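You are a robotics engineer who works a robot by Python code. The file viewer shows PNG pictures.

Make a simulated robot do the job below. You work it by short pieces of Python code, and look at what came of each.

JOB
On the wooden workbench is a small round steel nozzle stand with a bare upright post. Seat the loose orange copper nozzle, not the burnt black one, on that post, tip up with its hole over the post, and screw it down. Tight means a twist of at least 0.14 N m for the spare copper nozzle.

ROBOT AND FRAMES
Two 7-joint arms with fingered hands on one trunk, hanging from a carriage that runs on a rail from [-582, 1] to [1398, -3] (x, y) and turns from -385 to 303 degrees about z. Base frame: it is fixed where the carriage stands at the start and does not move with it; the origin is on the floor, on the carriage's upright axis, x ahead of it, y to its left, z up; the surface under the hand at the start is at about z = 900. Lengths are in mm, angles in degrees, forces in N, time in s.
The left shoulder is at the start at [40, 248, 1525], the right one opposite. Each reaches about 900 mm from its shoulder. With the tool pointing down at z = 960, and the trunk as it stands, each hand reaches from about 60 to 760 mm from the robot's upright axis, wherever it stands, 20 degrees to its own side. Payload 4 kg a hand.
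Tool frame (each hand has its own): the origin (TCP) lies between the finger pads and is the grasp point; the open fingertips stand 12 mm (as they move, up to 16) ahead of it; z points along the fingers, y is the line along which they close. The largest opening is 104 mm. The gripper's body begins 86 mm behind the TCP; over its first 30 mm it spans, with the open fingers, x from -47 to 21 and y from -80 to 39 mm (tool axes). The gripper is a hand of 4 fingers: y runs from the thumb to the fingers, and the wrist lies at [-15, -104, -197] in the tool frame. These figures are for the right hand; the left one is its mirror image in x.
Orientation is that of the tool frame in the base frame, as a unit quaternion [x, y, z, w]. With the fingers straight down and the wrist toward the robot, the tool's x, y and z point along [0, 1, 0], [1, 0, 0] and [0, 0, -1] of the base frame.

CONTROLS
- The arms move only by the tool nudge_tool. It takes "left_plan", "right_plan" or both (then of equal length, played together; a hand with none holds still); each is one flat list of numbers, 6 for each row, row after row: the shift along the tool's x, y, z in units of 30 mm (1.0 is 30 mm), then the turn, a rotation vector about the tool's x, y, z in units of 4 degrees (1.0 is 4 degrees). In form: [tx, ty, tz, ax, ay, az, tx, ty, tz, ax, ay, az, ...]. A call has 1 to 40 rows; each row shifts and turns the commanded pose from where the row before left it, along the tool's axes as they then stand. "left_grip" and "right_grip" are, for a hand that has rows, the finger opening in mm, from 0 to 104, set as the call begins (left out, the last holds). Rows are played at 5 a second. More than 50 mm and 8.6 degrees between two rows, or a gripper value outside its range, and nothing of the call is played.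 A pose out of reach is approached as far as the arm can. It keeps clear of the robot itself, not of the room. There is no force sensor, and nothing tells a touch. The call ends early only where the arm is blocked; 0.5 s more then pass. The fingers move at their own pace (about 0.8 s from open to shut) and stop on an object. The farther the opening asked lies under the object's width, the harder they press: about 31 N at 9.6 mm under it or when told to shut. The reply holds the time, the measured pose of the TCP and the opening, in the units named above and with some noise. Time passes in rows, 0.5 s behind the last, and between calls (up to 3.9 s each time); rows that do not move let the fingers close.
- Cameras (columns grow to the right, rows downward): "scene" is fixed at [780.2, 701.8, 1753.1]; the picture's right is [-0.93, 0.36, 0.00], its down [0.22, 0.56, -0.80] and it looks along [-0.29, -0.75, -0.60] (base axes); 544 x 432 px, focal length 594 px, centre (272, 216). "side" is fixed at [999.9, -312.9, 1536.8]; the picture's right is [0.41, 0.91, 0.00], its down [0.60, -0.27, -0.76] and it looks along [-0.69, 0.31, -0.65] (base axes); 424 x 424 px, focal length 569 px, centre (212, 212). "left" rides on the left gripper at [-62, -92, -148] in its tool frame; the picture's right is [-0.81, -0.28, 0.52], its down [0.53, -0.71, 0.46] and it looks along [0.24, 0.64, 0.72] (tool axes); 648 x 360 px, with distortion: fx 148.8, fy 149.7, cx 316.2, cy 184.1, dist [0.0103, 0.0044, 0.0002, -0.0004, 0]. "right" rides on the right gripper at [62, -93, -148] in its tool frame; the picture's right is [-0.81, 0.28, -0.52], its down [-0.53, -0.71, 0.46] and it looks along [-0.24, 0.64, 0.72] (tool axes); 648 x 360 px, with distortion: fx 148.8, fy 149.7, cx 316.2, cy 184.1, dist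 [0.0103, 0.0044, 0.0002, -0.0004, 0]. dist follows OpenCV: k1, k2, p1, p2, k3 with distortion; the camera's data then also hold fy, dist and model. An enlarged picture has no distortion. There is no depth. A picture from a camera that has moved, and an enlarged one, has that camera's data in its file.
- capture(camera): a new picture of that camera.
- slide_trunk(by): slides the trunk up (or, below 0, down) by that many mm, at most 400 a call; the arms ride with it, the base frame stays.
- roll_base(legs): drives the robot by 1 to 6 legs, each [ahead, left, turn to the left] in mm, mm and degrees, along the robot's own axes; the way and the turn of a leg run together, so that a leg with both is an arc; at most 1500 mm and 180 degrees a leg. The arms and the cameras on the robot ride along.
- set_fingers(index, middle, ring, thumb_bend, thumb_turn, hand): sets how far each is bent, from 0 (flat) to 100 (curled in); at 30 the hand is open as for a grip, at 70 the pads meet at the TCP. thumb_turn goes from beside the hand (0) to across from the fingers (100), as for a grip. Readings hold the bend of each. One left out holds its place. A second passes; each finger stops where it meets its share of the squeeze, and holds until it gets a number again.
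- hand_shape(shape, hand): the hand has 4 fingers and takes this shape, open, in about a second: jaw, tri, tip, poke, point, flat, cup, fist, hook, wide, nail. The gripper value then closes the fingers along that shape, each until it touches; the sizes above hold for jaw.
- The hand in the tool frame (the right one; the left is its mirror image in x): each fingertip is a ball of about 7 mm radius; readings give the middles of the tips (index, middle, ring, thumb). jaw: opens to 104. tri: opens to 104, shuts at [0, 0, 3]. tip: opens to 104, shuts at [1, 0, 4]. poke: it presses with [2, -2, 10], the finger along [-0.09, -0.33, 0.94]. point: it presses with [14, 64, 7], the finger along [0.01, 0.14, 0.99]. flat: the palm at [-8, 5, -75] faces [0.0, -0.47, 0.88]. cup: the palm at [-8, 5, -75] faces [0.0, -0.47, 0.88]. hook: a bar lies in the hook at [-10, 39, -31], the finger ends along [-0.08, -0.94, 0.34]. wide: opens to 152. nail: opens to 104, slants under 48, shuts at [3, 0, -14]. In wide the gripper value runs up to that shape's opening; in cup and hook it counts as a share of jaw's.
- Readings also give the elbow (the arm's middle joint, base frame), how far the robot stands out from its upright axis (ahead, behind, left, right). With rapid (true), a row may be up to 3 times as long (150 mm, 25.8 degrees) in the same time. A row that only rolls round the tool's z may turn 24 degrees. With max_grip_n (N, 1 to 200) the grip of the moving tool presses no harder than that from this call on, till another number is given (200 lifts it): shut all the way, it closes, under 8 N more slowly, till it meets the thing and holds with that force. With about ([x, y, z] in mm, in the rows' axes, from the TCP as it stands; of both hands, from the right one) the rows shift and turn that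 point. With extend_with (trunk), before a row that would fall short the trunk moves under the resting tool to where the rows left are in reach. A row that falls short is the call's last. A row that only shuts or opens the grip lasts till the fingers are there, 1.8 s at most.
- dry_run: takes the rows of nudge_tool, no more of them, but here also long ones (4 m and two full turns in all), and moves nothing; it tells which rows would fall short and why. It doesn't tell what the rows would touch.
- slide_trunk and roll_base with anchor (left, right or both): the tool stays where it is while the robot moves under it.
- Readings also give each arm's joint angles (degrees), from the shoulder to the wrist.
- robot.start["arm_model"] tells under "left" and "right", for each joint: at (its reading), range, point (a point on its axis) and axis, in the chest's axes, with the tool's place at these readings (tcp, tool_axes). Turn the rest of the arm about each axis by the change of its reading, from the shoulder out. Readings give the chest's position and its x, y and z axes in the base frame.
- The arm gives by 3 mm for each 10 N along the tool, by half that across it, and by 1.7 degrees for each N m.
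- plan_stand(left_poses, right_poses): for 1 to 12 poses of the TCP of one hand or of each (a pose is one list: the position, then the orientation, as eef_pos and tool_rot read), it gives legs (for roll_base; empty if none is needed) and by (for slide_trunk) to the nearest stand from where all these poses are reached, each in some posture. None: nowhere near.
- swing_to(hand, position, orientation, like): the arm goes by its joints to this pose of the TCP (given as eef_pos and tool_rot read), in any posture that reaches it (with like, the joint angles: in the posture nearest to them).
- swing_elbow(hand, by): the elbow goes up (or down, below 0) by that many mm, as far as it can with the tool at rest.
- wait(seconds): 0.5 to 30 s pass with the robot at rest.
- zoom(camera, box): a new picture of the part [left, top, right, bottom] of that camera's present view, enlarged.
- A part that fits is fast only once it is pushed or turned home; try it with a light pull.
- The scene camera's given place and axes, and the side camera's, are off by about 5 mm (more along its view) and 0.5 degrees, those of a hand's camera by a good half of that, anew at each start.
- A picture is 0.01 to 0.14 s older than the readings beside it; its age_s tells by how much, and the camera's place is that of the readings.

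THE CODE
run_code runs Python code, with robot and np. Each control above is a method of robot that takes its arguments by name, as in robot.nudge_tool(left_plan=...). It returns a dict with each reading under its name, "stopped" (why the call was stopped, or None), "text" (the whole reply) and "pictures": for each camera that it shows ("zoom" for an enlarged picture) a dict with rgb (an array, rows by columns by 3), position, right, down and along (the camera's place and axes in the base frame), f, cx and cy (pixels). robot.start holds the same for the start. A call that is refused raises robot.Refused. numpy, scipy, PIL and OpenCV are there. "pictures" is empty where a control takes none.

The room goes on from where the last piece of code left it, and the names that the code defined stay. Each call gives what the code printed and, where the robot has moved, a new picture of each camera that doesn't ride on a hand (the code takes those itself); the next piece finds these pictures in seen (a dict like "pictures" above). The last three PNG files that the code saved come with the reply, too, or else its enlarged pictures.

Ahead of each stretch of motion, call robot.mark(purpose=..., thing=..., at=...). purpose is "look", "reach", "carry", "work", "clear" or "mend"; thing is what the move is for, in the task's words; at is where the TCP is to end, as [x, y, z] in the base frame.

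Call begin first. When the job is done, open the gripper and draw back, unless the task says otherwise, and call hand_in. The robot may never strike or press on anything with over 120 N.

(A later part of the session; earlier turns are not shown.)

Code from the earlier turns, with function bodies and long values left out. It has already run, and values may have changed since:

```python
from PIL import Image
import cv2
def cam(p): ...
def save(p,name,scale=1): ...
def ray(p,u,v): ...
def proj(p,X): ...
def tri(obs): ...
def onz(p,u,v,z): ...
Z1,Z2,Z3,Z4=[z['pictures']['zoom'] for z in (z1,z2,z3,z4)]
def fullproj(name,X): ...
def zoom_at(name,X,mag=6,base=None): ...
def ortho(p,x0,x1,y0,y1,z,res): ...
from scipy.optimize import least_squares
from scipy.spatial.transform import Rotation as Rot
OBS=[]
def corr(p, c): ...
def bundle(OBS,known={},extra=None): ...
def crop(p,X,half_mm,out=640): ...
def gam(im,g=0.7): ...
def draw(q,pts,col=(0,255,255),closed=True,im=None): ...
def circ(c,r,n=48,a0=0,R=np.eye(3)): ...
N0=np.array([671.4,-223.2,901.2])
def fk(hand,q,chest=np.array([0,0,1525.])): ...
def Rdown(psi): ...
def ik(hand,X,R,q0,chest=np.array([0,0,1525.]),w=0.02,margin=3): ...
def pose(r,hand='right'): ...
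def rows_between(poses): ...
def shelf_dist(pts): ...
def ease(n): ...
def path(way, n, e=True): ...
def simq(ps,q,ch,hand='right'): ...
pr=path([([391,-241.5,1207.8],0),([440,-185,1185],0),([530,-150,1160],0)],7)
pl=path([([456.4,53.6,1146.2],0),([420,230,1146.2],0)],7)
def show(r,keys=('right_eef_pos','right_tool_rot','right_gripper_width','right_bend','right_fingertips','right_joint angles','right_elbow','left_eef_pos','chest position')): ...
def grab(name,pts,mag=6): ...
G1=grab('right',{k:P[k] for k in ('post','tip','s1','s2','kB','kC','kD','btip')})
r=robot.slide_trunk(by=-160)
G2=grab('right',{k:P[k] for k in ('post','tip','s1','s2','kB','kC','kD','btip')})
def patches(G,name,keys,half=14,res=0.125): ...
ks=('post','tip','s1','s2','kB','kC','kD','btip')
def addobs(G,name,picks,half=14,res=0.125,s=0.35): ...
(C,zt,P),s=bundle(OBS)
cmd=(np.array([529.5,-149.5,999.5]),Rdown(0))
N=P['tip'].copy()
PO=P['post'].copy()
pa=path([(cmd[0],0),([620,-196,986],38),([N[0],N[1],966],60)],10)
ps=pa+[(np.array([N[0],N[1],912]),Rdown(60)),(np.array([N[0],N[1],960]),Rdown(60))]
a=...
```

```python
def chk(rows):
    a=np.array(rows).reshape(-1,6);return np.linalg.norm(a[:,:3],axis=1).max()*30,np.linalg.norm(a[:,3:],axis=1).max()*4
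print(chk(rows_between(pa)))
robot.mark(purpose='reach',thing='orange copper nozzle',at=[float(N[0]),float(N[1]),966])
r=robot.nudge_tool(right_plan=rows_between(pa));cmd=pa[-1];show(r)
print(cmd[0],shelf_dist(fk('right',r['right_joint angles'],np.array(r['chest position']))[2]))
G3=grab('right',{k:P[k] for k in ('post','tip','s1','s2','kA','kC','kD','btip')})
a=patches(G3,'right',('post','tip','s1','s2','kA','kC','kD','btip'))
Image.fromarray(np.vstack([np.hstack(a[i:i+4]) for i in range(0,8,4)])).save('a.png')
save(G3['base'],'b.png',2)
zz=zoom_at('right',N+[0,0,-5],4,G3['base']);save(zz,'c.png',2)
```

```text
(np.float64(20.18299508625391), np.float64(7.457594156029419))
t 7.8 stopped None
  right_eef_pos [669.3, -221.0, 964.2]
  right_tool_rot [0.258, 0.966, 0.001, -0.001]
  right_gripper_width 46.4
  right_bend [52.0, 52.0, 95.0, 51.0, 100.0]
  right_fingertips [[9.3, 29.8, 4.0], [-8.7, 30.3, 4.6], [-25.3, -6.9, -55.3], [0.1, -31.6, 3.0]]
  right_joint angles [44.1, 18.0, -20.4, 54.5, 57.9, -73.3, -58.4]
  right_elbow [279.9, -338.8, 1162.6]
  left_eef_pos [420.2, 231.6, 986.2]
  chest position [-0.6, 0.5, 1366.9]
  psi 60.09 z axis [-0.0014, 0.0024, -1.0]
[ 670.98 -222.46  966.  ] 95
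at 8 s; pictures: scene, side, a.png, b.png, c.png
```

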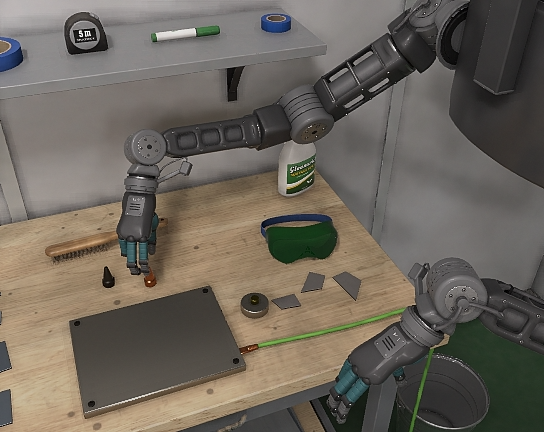

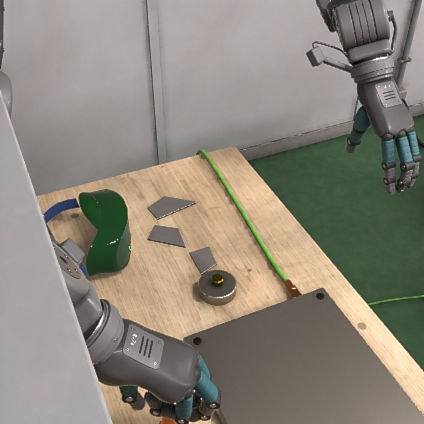

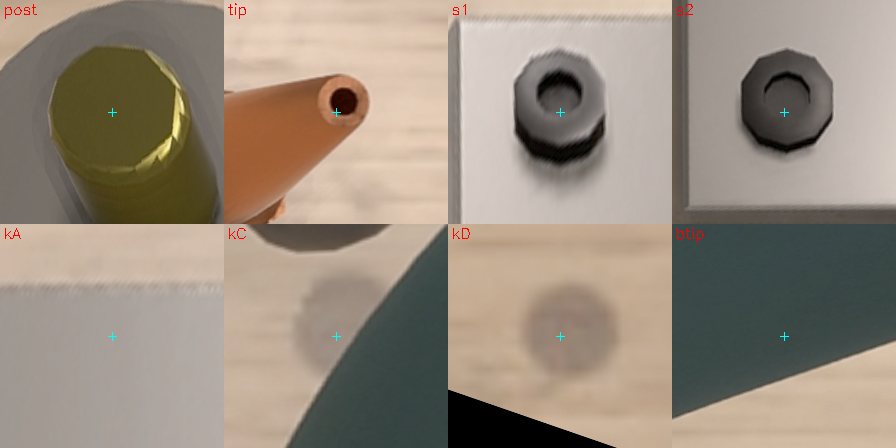

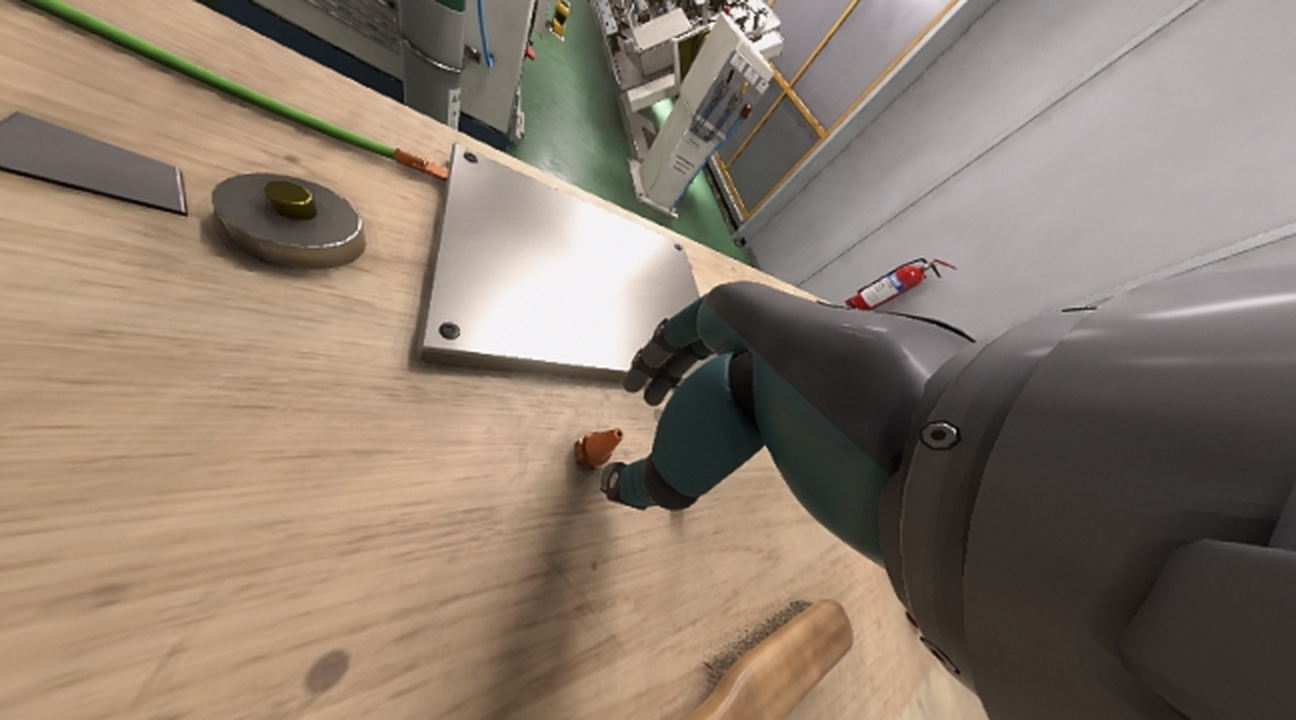

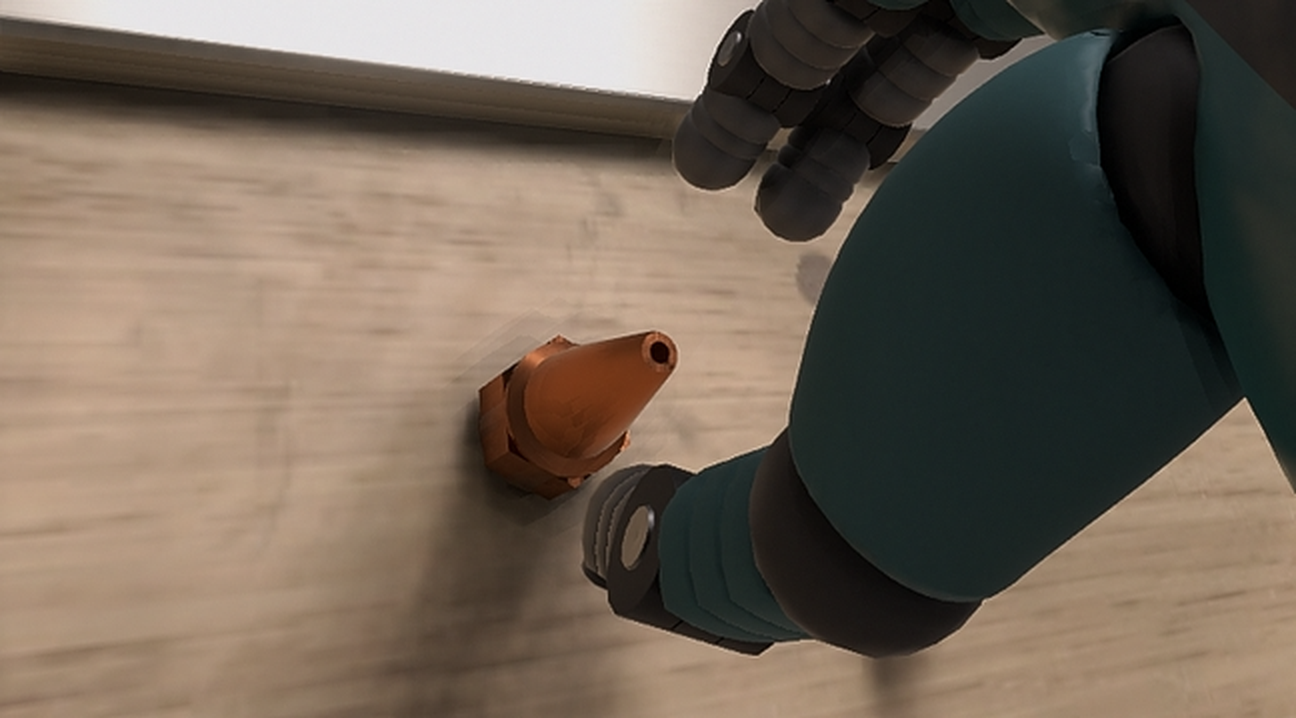

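```python
addobs(G3,'right',dict(post=(113,107),tip=(343,101),s1=(559,94),s2=(787,97),kD=(570,331)),s=0.35)
(C,zt,P),s=bundle(OBS)
print(C,zt);print({k:P[k] for k in ('post','tip','s2')});print(np.sqrt(np.mean(s.fun**2)),np.abs(s.fun).max())
def tips(r,hand='right'):
    p,R=pose(r,hand);return p+np.array(r[hand+'_fingertips'])@R.T
def ball(q,X,rad=7,col=(0,255,255)):
    d=X-q['position'];d/=np.linalg.norm(d);a=np.cross(d,[0,0,1]);a/=np.linalg.norm(a);b=np.cross(d,a)
    draw(q,circ(X,rad,R=np.c_[a,b,d]),col)
def hexm(q,c,a0,R=np.eye(3),col=(0,255,0)):
    c=np.array(c,float)
    draw(q,circ(c+R[:,2]*0.8,13.2,6,a0,R),col);draw(q,circ(c+R[:,2]*13.3,13.2,6,a0,R),col);draw(q,circ(c+R[:,2]*47,3.2,24,0,R),col)
p,R=pose(r);TP=tips(r)
zs=zoom_at('scene',p+[0,0,-15]);lb=robot.capture(camera='left')['pictures']['left'];zl=zoom_at('left',p+[0,0,-15],6,lb)
zs2=zoom_at('side',TP[0])
V=[crop(corr(zz,C['right']),p+[0,0,20-35],55),crop(corr(zs,C['scene']),p+[0,0,-15],55),crop(corr(zl,C['left']),p+[0,0,-15],55),crop(corr(zs2,C['side']),p,55)]
for v in V:
    v['rgb']=gam(v['rgb'],.6)
    for i in (0,1,3): ball(v,TP[i])
    hexm(v,[*P['tip'][:2],zt],30)
ims=[v['rgb'] for v in V]
Image.fromarray(np.vstack([np.hstack(ims[:2]),np.hstack(ims[2:])])).save('a.png')
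```

```text
{'scene': array([ 6.83,  1.12, -1.67, -0.06,  0.56, -0.63]), 'side': array([ 1.68, -5.07, -2.29, -0.23, -0.31, -0.15]), 'left': array([ 0.5 ,  0.89, -0.81, -0.21,  0.21, -0.47]), 'right': array([ 0.  , -0.53,  5.81, -0.07, -0.25, -0.59])} 900.7078769102147
{'post': array([492.11, -78.78, 929.81]), 'tip': array([ 670.13, -221.42,  947.83]), 's2': array([ 573.72, -144.6 ,  917.32])}
0.7148454717951541 3.4389473809069546
at 8 s; pictures: a.png
```

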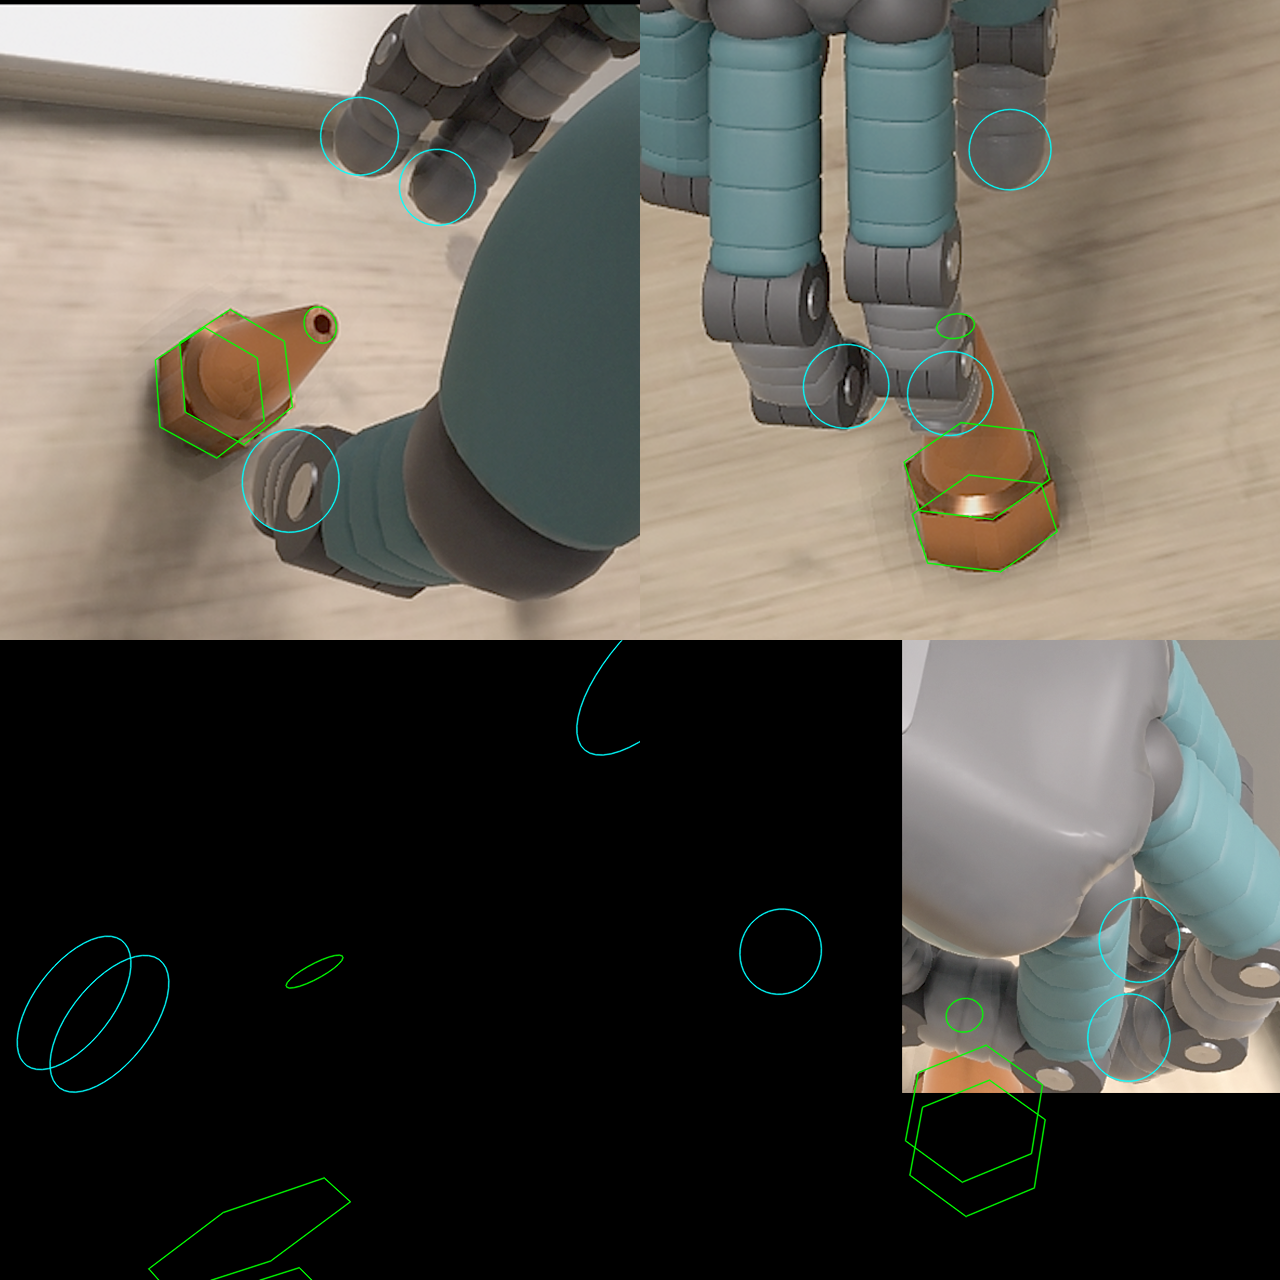

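```python
def uncrop(v,praw,name,u,w):
    o,d=ray(v,u,w);return proj(corr(praw,C[name]),o+d*300)[0]
KN={'f0':TP[0],'f1':TP[1],'f3':TP[3]}
for k,(u,w) in (('f0',(370,140)),('f1',(445,186))):
    a,b=uncrop(V[0],zz,'right',u,w);OBS.append(('right',zz,k,a,b,0.4))
a,b=uncrop(V[1],zs,'scene',361,148);OBS.append(('scene',zs,'f3',a,b,0.7))
(C,zt,P),s=bundle(OBS,KN)
print(C,zt);print({k:P[k] for k in ('post','tip','s2')});print(np.sqrt(np.mean(s.fun**2)),np.abs(s.fun).max(), s.fun[2*len(OBS)-6:2*len(OBS)])
print('tip in tool',R.T@(P['tip']-p))
cov=np.linalg.inv(s.jac.T@s.jac);print('sd zt',np.sqrt(cov[24,24]))
q=corr(zz,C['right'])
for u,w in ((480,390),(510,378),(561,336),(630,441),(576,488),(510,447),(487,467),(550,499)):
    for z in (zt+13.3,zt+.8):
        X=onz(q,u/2,w/2,z)-P['tip'];print((u,w),round(z-zt,1),round(np.hypot(*X[:2]),1),round(np.degrees(np.arctan2(X[1],X[0])),1),end=' | ')
    print()
```

```text
{'scene': array([ 6.14,  2.3 ,  0.52, -0.08,  0.61, -0.56]), 'side': array([ 1.49, -5.14, -0.55, -0.29, -0.26, -0.1 ]), 'left': array([ 0.73,  1.51,  0.62, -0.18,  0.25, -0.38]), 'right': array([-1.09, -0.61,  6.95, -0.15, -0.25, -0.54])} 899.6522440952756
{'post': array([492.13, -78.29, 928.71]), 'tip': array([ 669.64, -220.98,  946.69]), 's2': array([ 573.52, -144.11,  916.22])}
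0.7664176411451789 3.574949416574811 [-1.93 -2.04 -0.55  0.31  1.14 -1.07]
tip in tool [-0.33  0.17 17.51]
sd zt 0.5294342656025514
(480, 390) 13.3 16.3 167.2 | (480, 390) 0.8 12.7 147.0 | 
(510, 378) 13.3 11.6 151.1 | (510, 378) 0.8 10.1 116.8 | 
(561, 336) 13.3 13.2 87.8 | (561, 336) 0.8 18.4 68.3 | 
(630, 441) 13.3 13.5 -27.1 | (630, 441) 0.8 19.4 -10.4 | 
(576, 488) 13.3 13.7 -88.5 | (576, 488) 0.8 13.3 -60.0 | 
(510, 447) 13.3 12.8 -151.0 | (510, 447) 0.8 6.7 -147.7 | 
(487, 467) 13.3 18.1 -149.2 | (487, 467) 0.8 12.4 -146.4 | 
(550, 499) 13.3 15.9 -107.2 | (550, 499) 0.8 13.2 -84.5 |
at 8 s; pictures: none, as the robot has not moved
```

```python
def go(way,n,grip=None,maxn=None,pre=0,e=True,**kw):
    global cmd,psi_c
    ps=path([(cmd[0],psi_c)]+way,n,e)
    rows=[0.0]*(6*pre)+rows_between(ps)
    a={}
    if grip is not None:a['right_grip']=grip
    if maxn is not None:a['max_grip_n']=maxn
    r=robot.nudge_tool(right_plan=rows,**a,**kw)
    cmd=ps[-1];psi_c=way[-1][1];show(r);print('  cmd',cmd[0],psi_c,'meas-cmd',pose(r)[0]-cmd[0])
    return r
psi_c=60
robot.mark(purpose='reach',thing='orange copper nozzle',at=[669.8,-220.6,913])
r=go([(cmd[0]+[0.5,0.5,-51.2],60)],6)
p,R=pose(r);TP=tips(r)
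def views(r,X,half=35,names=('right','scene','side','left')):
    out={}
    for n in names:
        b=robot.capture(camera=n)['pictures'][n]
        z=zoom_at(n,X,6,corr(b,C[n]));out[n]=(z,crop(corr(z,C[n]),X,half))
        out[n][1]['rgb']=gam(out[n][1]['rgb'],.7)
    return out
def sheet(Vs,name='a.png'):
    ims=[v[1]['rgb'] for v in Vs.values()]
    if len(ims)==3: ims.append(ims[0]*0)
    Image.fromarray(np.hstack(ims) if len(ims)<=2 else np.vstack([np.hstack(ims[:2]),np.hstack(ims[2:])])).save(name)
Vs=views(r,p+[0,0,5],40,('right','scene'))
for z,v in Vs.values():
    for i in (0,1,3): ball(v,TP[i])
    hexm(v,[*P['tip'][:2],zt],31)
sheet(Vs)
```

```text
t 9.3 stopped None
  right_eef_pos [671.6, -222.5, 914.7]
  right_tool_rot [0.26, 0.966, 0.002, -0.001]
  right_gripper_width 46.4
  right_bend [52.0, 52.0, 95.0, 51.0, 100.0]
  right_fingertips [[9.3, 29.8, 4.0], [-8.7, 30.3, 4.6], [-25.3, -6.9, -55.3], [0.1, -31.6, 3.0]]
  right_joint angles [44.7, 15.4, -20.3, 44.8, 58.3, -67.7, -65.0]
  right_elbow [282.5, -324.2, 1163.7]
  left_eef_pos [420.6, 231.7, 986.3]
  chest position [-0.3, 0.5, 1366.9]
  psi 59.87 z axis [-0.0009, 0.0044, -1.0]
  cmd [ 671.48 -221.96  914.8 ] 60 meas-cmd [ 0.12 -0.54 -0.1 ]
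at 9 s; pictures: scene, side, a.png
```

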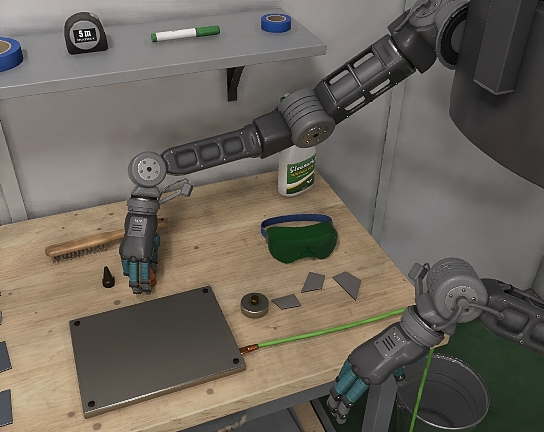

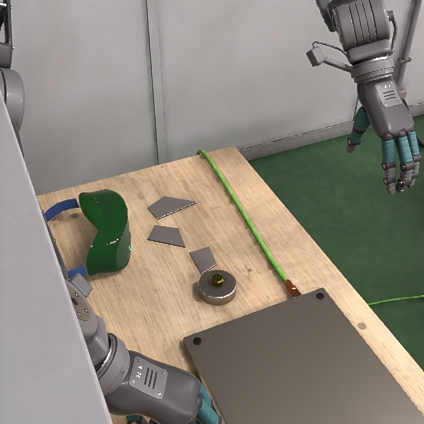

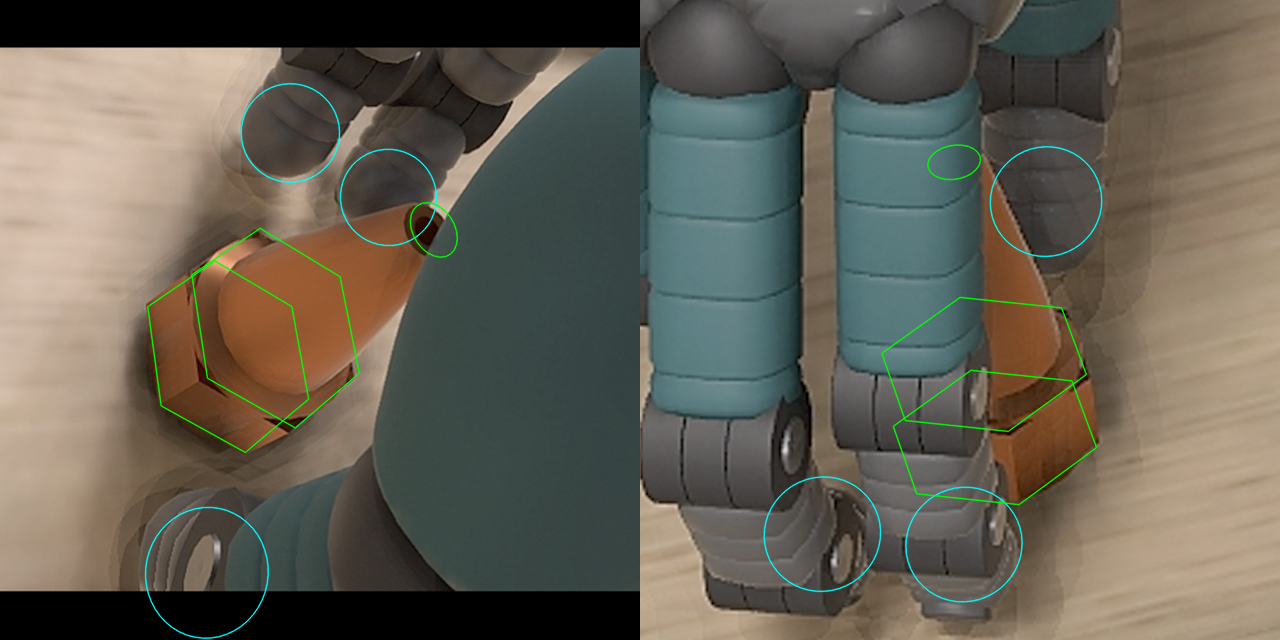

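```python
zr=Vs['right'][0]
v=crop(corr(zr,C['right']),[*P['tip'][:2],zt+20],26,1000);v['rgb']=gam(v['rgb'],.6);save(v,'a.png');vg=v
zs=Vs['scene'][0]
v=crop(corr(zs,C['scene']),p+[0,0,0],45,1000);v['rgb']=gam(v['rgb'],.6);save(v,'b.png');vs=v
print(proj(vs,TP),proj(vg,TP))
```

```text
[[499.54 771.43]
 [302.37 757.02]
 [177.88 -49.18]
 [613.73 294.  ]] [[ 465.53   79.58]
 [ 700.51  233.99]
 [1634.53  594.31]
 [ 265.63 1132.35]]
at 9 s; pictures: a.png, b.png
```

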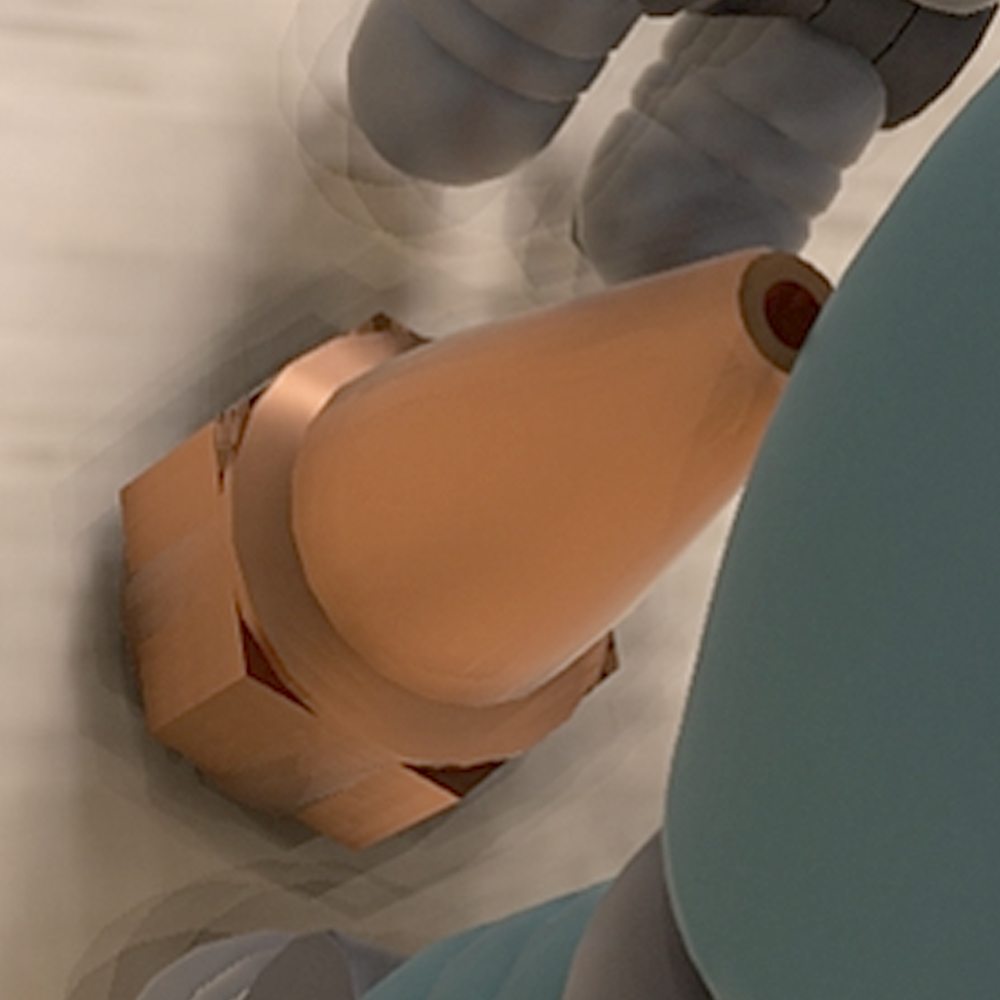

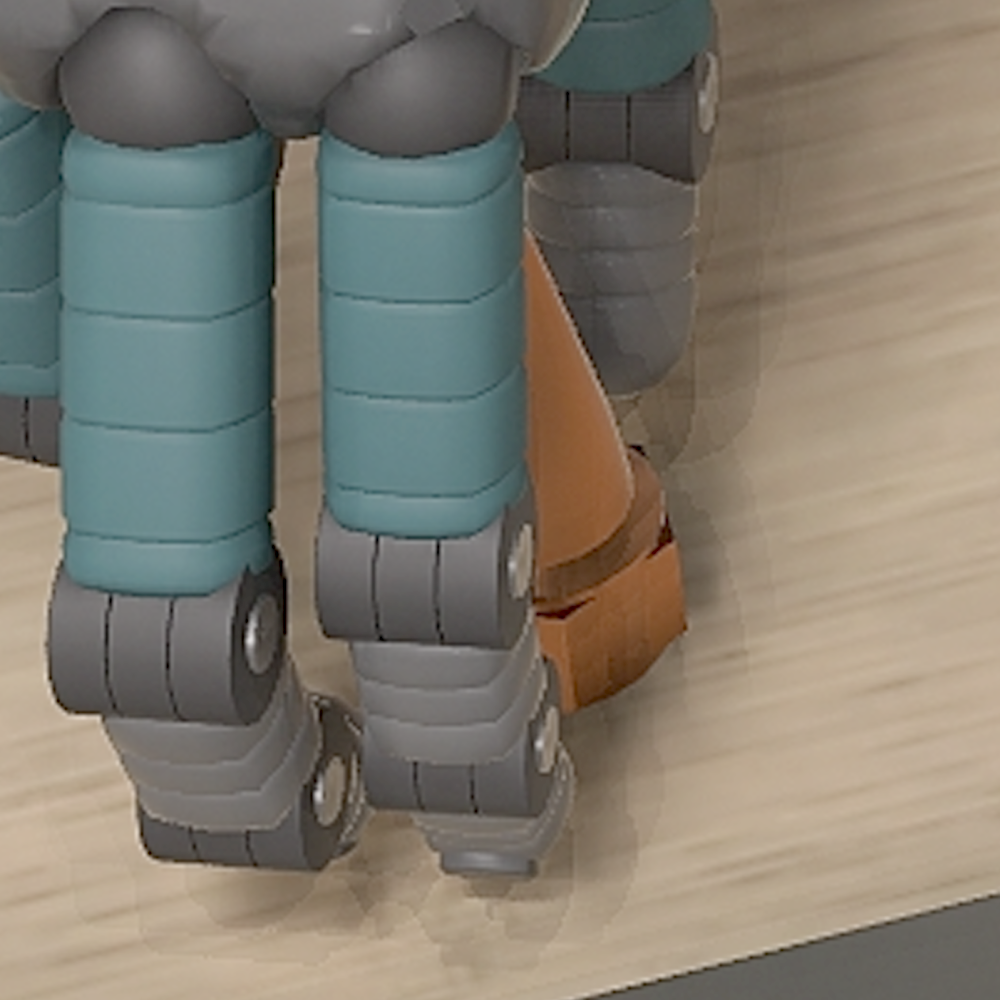

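```python
def nozpt(k,dims):
    Rr,h1,h0,H=dims
    if k=='tip': return np.array([0,0,H])
    a=np.radians(k[1]);return np.array([Rr*np.cos(a),Rr*np.sin(a),h1 if k[0]=='t' else h0])
pk_g={('t',150):(213,424),('t',210):(246,675),('t',270):(461,799),('t',330):(620,666),('t',90):(383,313),('b',150):(120,492),('b',210):(152,734),('b',270):(358,851),'tip':(792,316)}
pk_s={('t',90):(565,620),('t',150):(677,541),('t',210):(643,448),('b',90):(574,710),('b',150):(687,629)}
pk_z={('b',150):(240,195),('t',90):(280.5,168),('t',330):(315,220.5),('t',270):(288,244),('t',210):(255,223.5),('b',210):(243.5,233.5),('b',270):(275,249.5),'tip':(330,176)}
V0=crop(corr(Z2,C['scene']),N0+[0,0,20],32)
sets=[(vg,pk_g),(vs,pk_s),(corr(zz,C['right']),pk_z)]
def f(x):
    dims=[x[0],x[1],0,x[2]];r=[]
    for i,(v,pk) in enumerate(sets):
        c=x[4+3*i:7+3*i]
        for k,uv in pk.items():
            X=c+Rot.from_euler('z',x[3],degrees=True).apply(nozpt(k,dims))
            r+=list((proj(v,X)[0]-uv)*((X-v['position'])@v['along'])/v['f']/.15)
        r+=list((c-x[13:16])/0.8)
    r+=[(x[15]-zt)/1,(x[2]-47)/.5]
    return r
c0=[*P['tip'][:2],zt]
s2=least_squares(f,np.r_[13.2,13,47,1,c0,c0,c0,c0]);print(s2.x,np.abs(s2.fun).max())
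print('base in tool',R.T@(s2.x[4:7]-p))
```

```text
[  13.45   11.05   45.27    0.43  669.76 -220.87  900.25  669.34 -221.44  900.85  670.76 -220.62  900.44  669.95 -220.97  900.36] 3.6724506573928024
base in tool [ 2.37  0.44 14.46]
at 9 s; pictures: none, as the robot has not moved
```

```python
robot.mark(purpose='reach',thing='orange copper nozzle',at=[670.1,-220.6,912])
r=go([(cmd[0]+[-1.5,1.8,-2.7],60)],1)
p,R=pose(r)
print('nozzle base in tool',R.T@(s2.x[4:7]-p))
```

```text
t 9.9 stopped None
  right_eef_pos [669.9, -220.8, 910.9]
  right_tool_rot [0.26, 0.966, 0.001, 0.0]
  right_gripper_width 46.5
  right_bend [52.0, 52.0, 95.0, 52.0, 100.0]
  right_fingertips [[9.3, 29.8, 4.0], [-8.7, 30.3, 4.6], [-25.3, -6.9, -55.3], [0.1, -31.6, 3.0]]
  right_joint angles [44.2, 15.4, -20.4, 45.3, 58.2, -67.5, -64.8]
  right_elbow [280.5, -324.5, 1160.4]
  left_eef_pos [420.6, 231.6, 986.3]
  chest position [-0.3, 0.4, 1366.9]
  psi 59.87 z axis [0.0005, 0.0019, -1.0]
  cmd [ 669.98 -220.16  912.1 ] 60 meas-cmd [-0.08 -0.64 -1.2 ]
nozzle base in tool [ 0.08 -0.15 10.65]
at 10 s; pictures: scene, side
```

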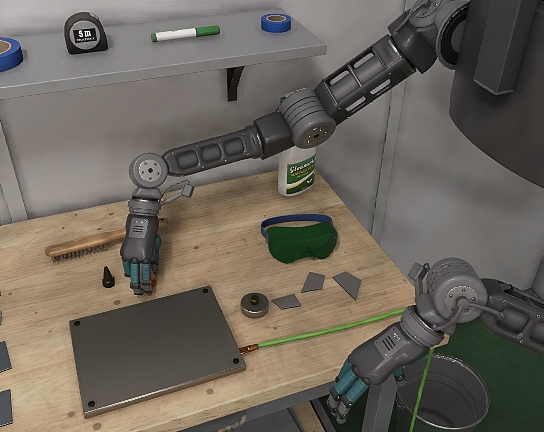

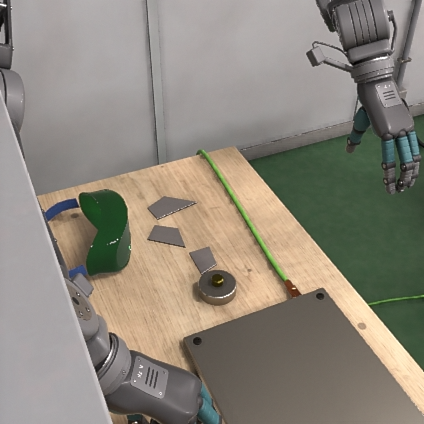

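```python
r=go([(cmd[0]+[0,0,0.5],60)],1,grip=0,maxn=14,pre=2)
p,R=pose(r);TP=tips(r)
Vs=views(r,[*P['tip'][:2],zt+18],30,('right','scene'))
for z,v in Vs.values():
    hexm(v,s2.x[4:7]+[0,0,-1],30.4)
sheet(Vs)
```

```text
t 11.0 stopped None
  right_eef_pos [668.6, -221.1, 911.0]
  right_tool_rot [0.259, 0.966, -0.001, -0.001]
  right_gripper_width 26.2
  right_bend [62.0, 61.0, 95.0, 58.0, 100.0]
  right_fingertips [[9.0, 17.4, 4.0], [-8.4, 18.7, 3.9], [-25.3, -6.9, -55.3], [-1.0, -21.9, 3.0]]
  right_joint angles [44.1, 15.5, -20.4, 45.7, 58.1, -67.7, -64.6]
  right_elbow [282.0, -328.6, 1159.8]
  left_eef_pos [420.5, 231.6, 986.2]
  chest position [-0.4, 0.4, 1366.9]
  psi 59.98 z axis [-0.0024, -0.0014, -1.0]
  cmd [ 669.98 -220.16  912.6 ] 60 meas-cmd [-1.38 -0.94 -1.6 ]
at 11 s; pictures: scene, side, a.png
```

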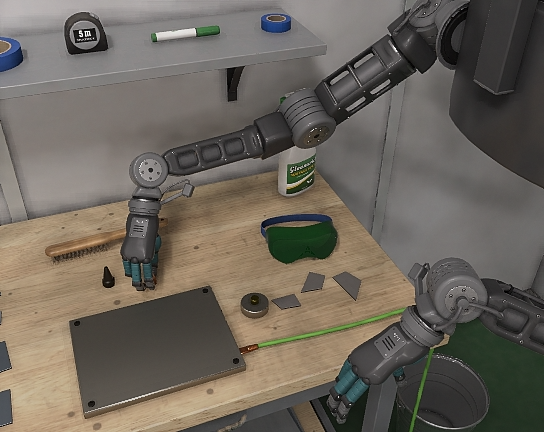

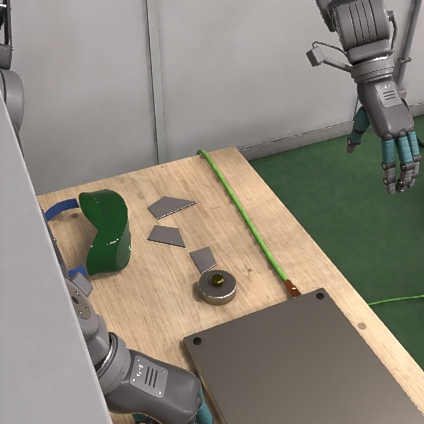

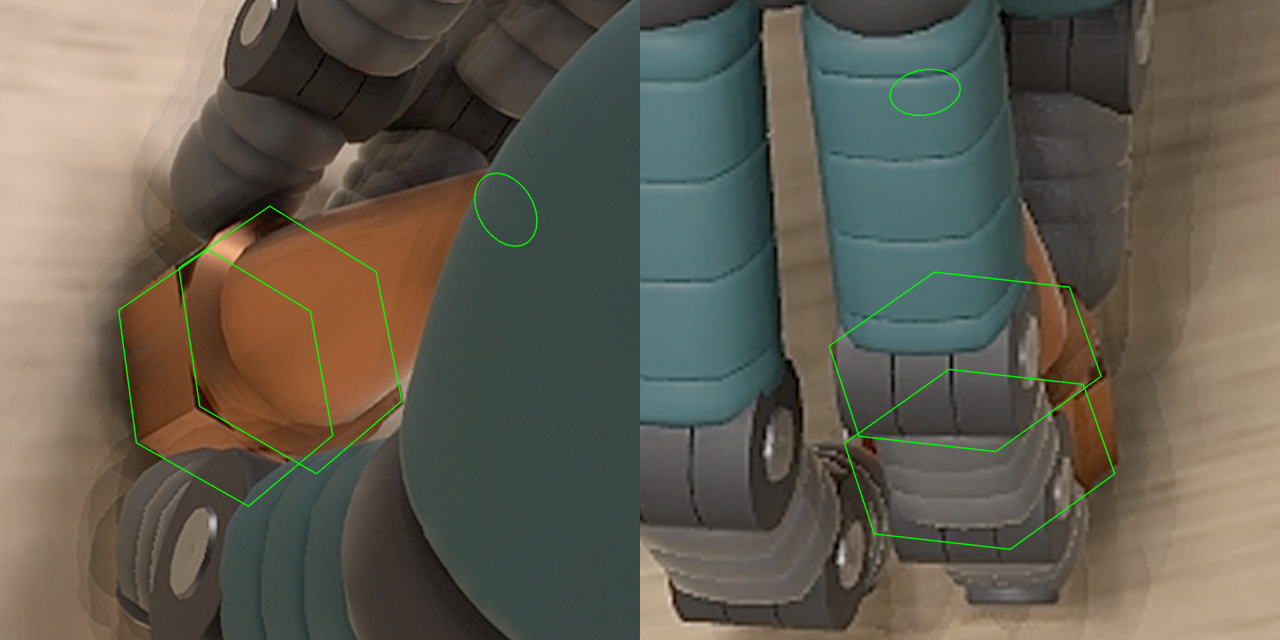

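```python
PO=P['post'].copy()
way=[(cmd[0]+[-3,2,24],62),(np.array([630,-188,958.]),80),(np.array([545,-120,958.]),125),(np.array([PO[0]+0.5,PO[1],948.]),150)]
ps=path([(cmd[0],60)]+way,17)
print(chk(rows_between(ps)))
q=simq(ps,r['right_joint angles'],np.array(r['chest position']))
print(robot.dry_run(right_plan=rows_between(ps))['text'])
```

```text
(np.float64(18.874262368374602), np.float64(7.275408334571104))
[ 670. -220.  913.] [ 282. -323. 1162.] 94 0.0
[ 669. -220.  926.] [ 280. -327. 1162.] 94 0.0
[ 666. -217.  940.] [ 279. -330. 1162.] 94 0.0
[ 659. -212.  950.] [ 278. -333. 1162.] 95 0.0
[ 648. -203.  956.] [ 277. -333. 1160.] 96 0.0
[ 634. -191.  958.] [ 276. -332. 1159.] 97 0.0
[ 619. -179.  959.] [ 276. -330. 1158.] 98 0.0
[ 605. -168.  959.] [ 276. -326. 1157.] 98 0.0
[ 592. -157.  960.] [ 278. -323. 1157.] 98 0.0
[ 579. -147.  960.] [ 279. -318. 1157.] 97 0.0
[ 566. -137.  960.] [ 280. -314. 1157.] 97 0.0
[ 554. -127.  959.] [ 281. -309. 1157.] 97 0.0
[ 542. -117.  958.] [ 282. -304. 1156.] 98 0.0
[ 530. -108.  956.] [ 281. -300. 1155.] 99 0.0
[518. -99. 953.] [ 281. -295. 1153.] 101 0.0
[508. -91. 951.] [ 281. -291. 1152.] 102 0.0
[500. -84. 950.] [ 280. -287. 1150.] 104 0.0
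[493. -78. 948.] [ 280. -284. 1149.] 105 0.0
every row is in reach
right fingertips at the last pose, as now bent (base frame): [[475.0, -79.0, 944.0], [481.0, -62.0, 944.0], [510.0, -60.0, 1003.0], [510.0, -88.0, 945.0]]
at 11 s; pictures: scene, side
```

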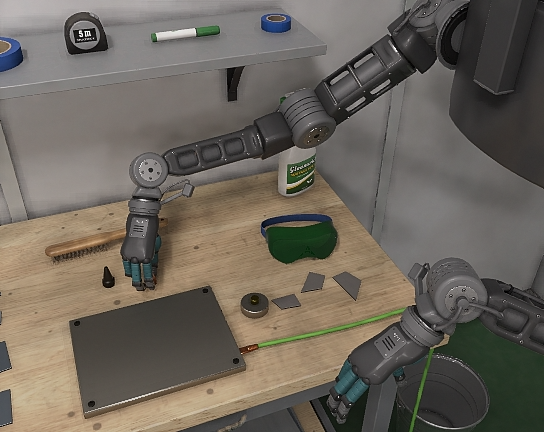

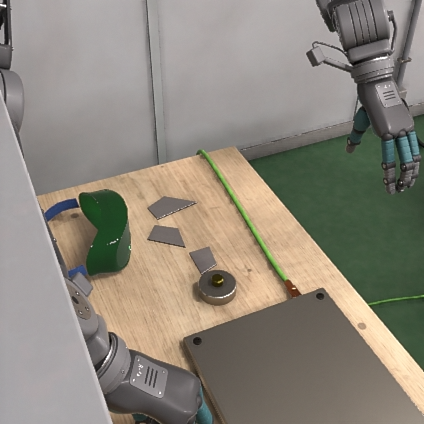

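```python
robot.mark(purpose='carry',thing='orange copper nozzle',at=[float(PO[0]),float(PO[1]),948])
r=go(way,17)
p,R=pose(r);TP=tips(r)
print(shelf_dist(fk('right',r['right_joint angles'],np.array(r['chest position']))[2]))
Vs=views(r,PO+[0,0,8],42)
sheet(Vs)
```

```text
t 14.9 stopped None
  right_eef_pos [492.1, -77.4, 947.0]
  right_tool_rot [-0.5, 0.866, -0.001, 0.001]
  right_gripper_width 13.4
  right_bend [68.0, 66.0, 100.0, 63.0, 100.0]
  right_fingertips [[8.4, 10.7, 4.2], [-8.3, 13.0, 4.4], [-25.1, -3.7, -64.6], [-1.4, -16.4, 2.8]]
  right_joint angles [46.2, 12.5, -48.1, 63.7, 73.8, -106.9, -110.4]
  right_elbow [283.0, -298.8, 1158.0]
  left_eef_pos [418.6, 230.3, 985.0]
  chest position [-0.3, 0.0, 1364.2]
  psi 150.0 z axis [0.0027, -0.0007, -1.0]
  cmd [492.63 -78.29 948.  ] 150 meas-cmd [-0.53  0.89 -1.  ]
98
at 15 s; pictures: scene, side, a.png
```

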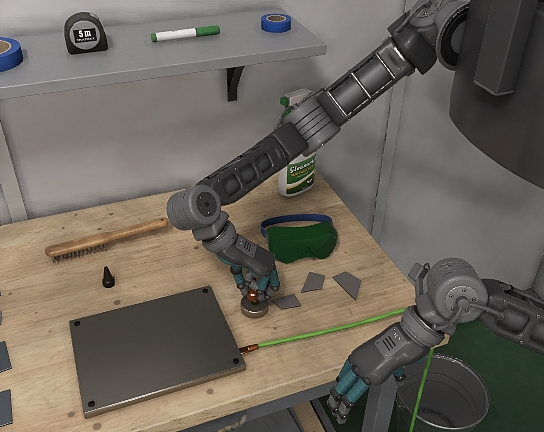

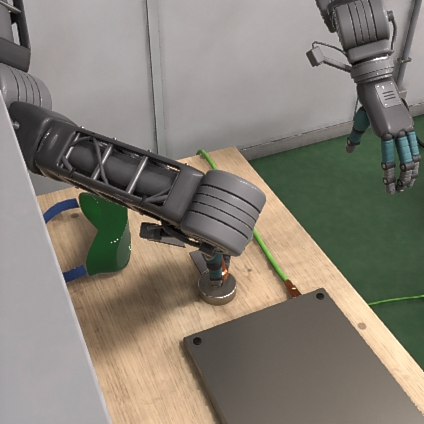

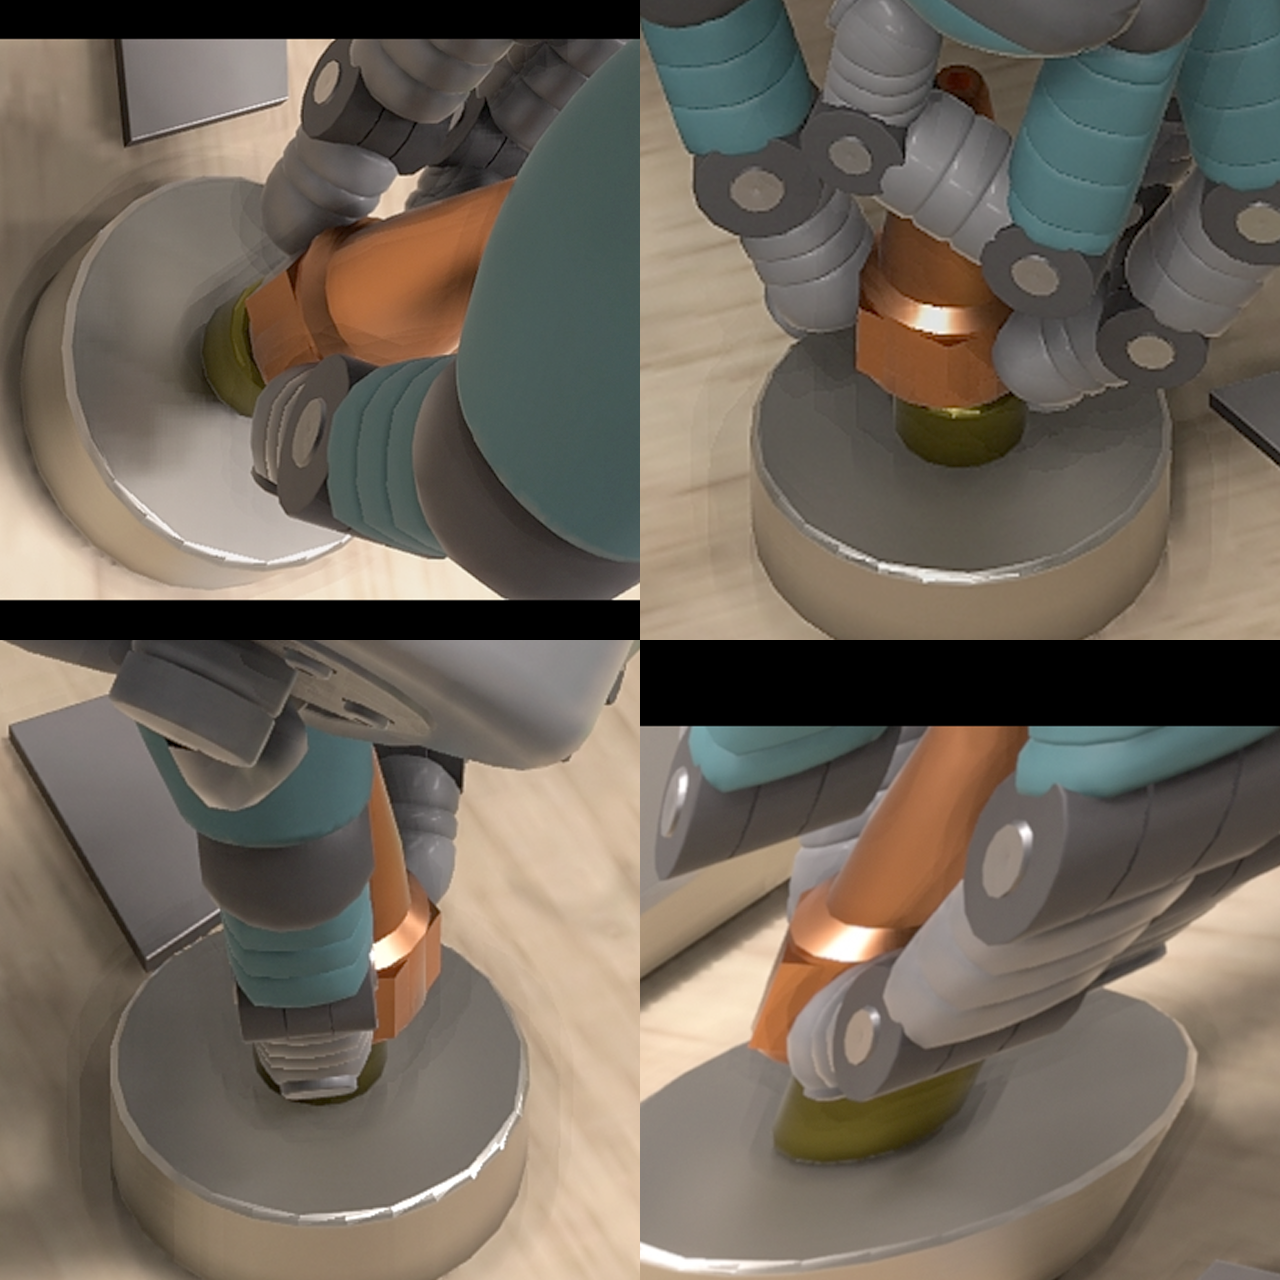

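```python
Vb={n:crop(corr(Vs[n][0],C[n]),p+[0,3,5],34,900) for n in Vs}
for n,v in Vb.items():
    v['rgb']=gam(v['rgb'],.65)
    for i in (0,1,3): cv2.drawMarker(v['rgb'],tuple(int(x) for x in proj(v,TP[i])[0]),(0,255,255),cv2.MARKER_CROSS,10,1)
save(Vb['right'],'a.png');save(Vb['scene'],'b.png');save(Vb['side'],'c.png')
```

```text
at 15 s; pictures: a.png, b.png, c.png
```

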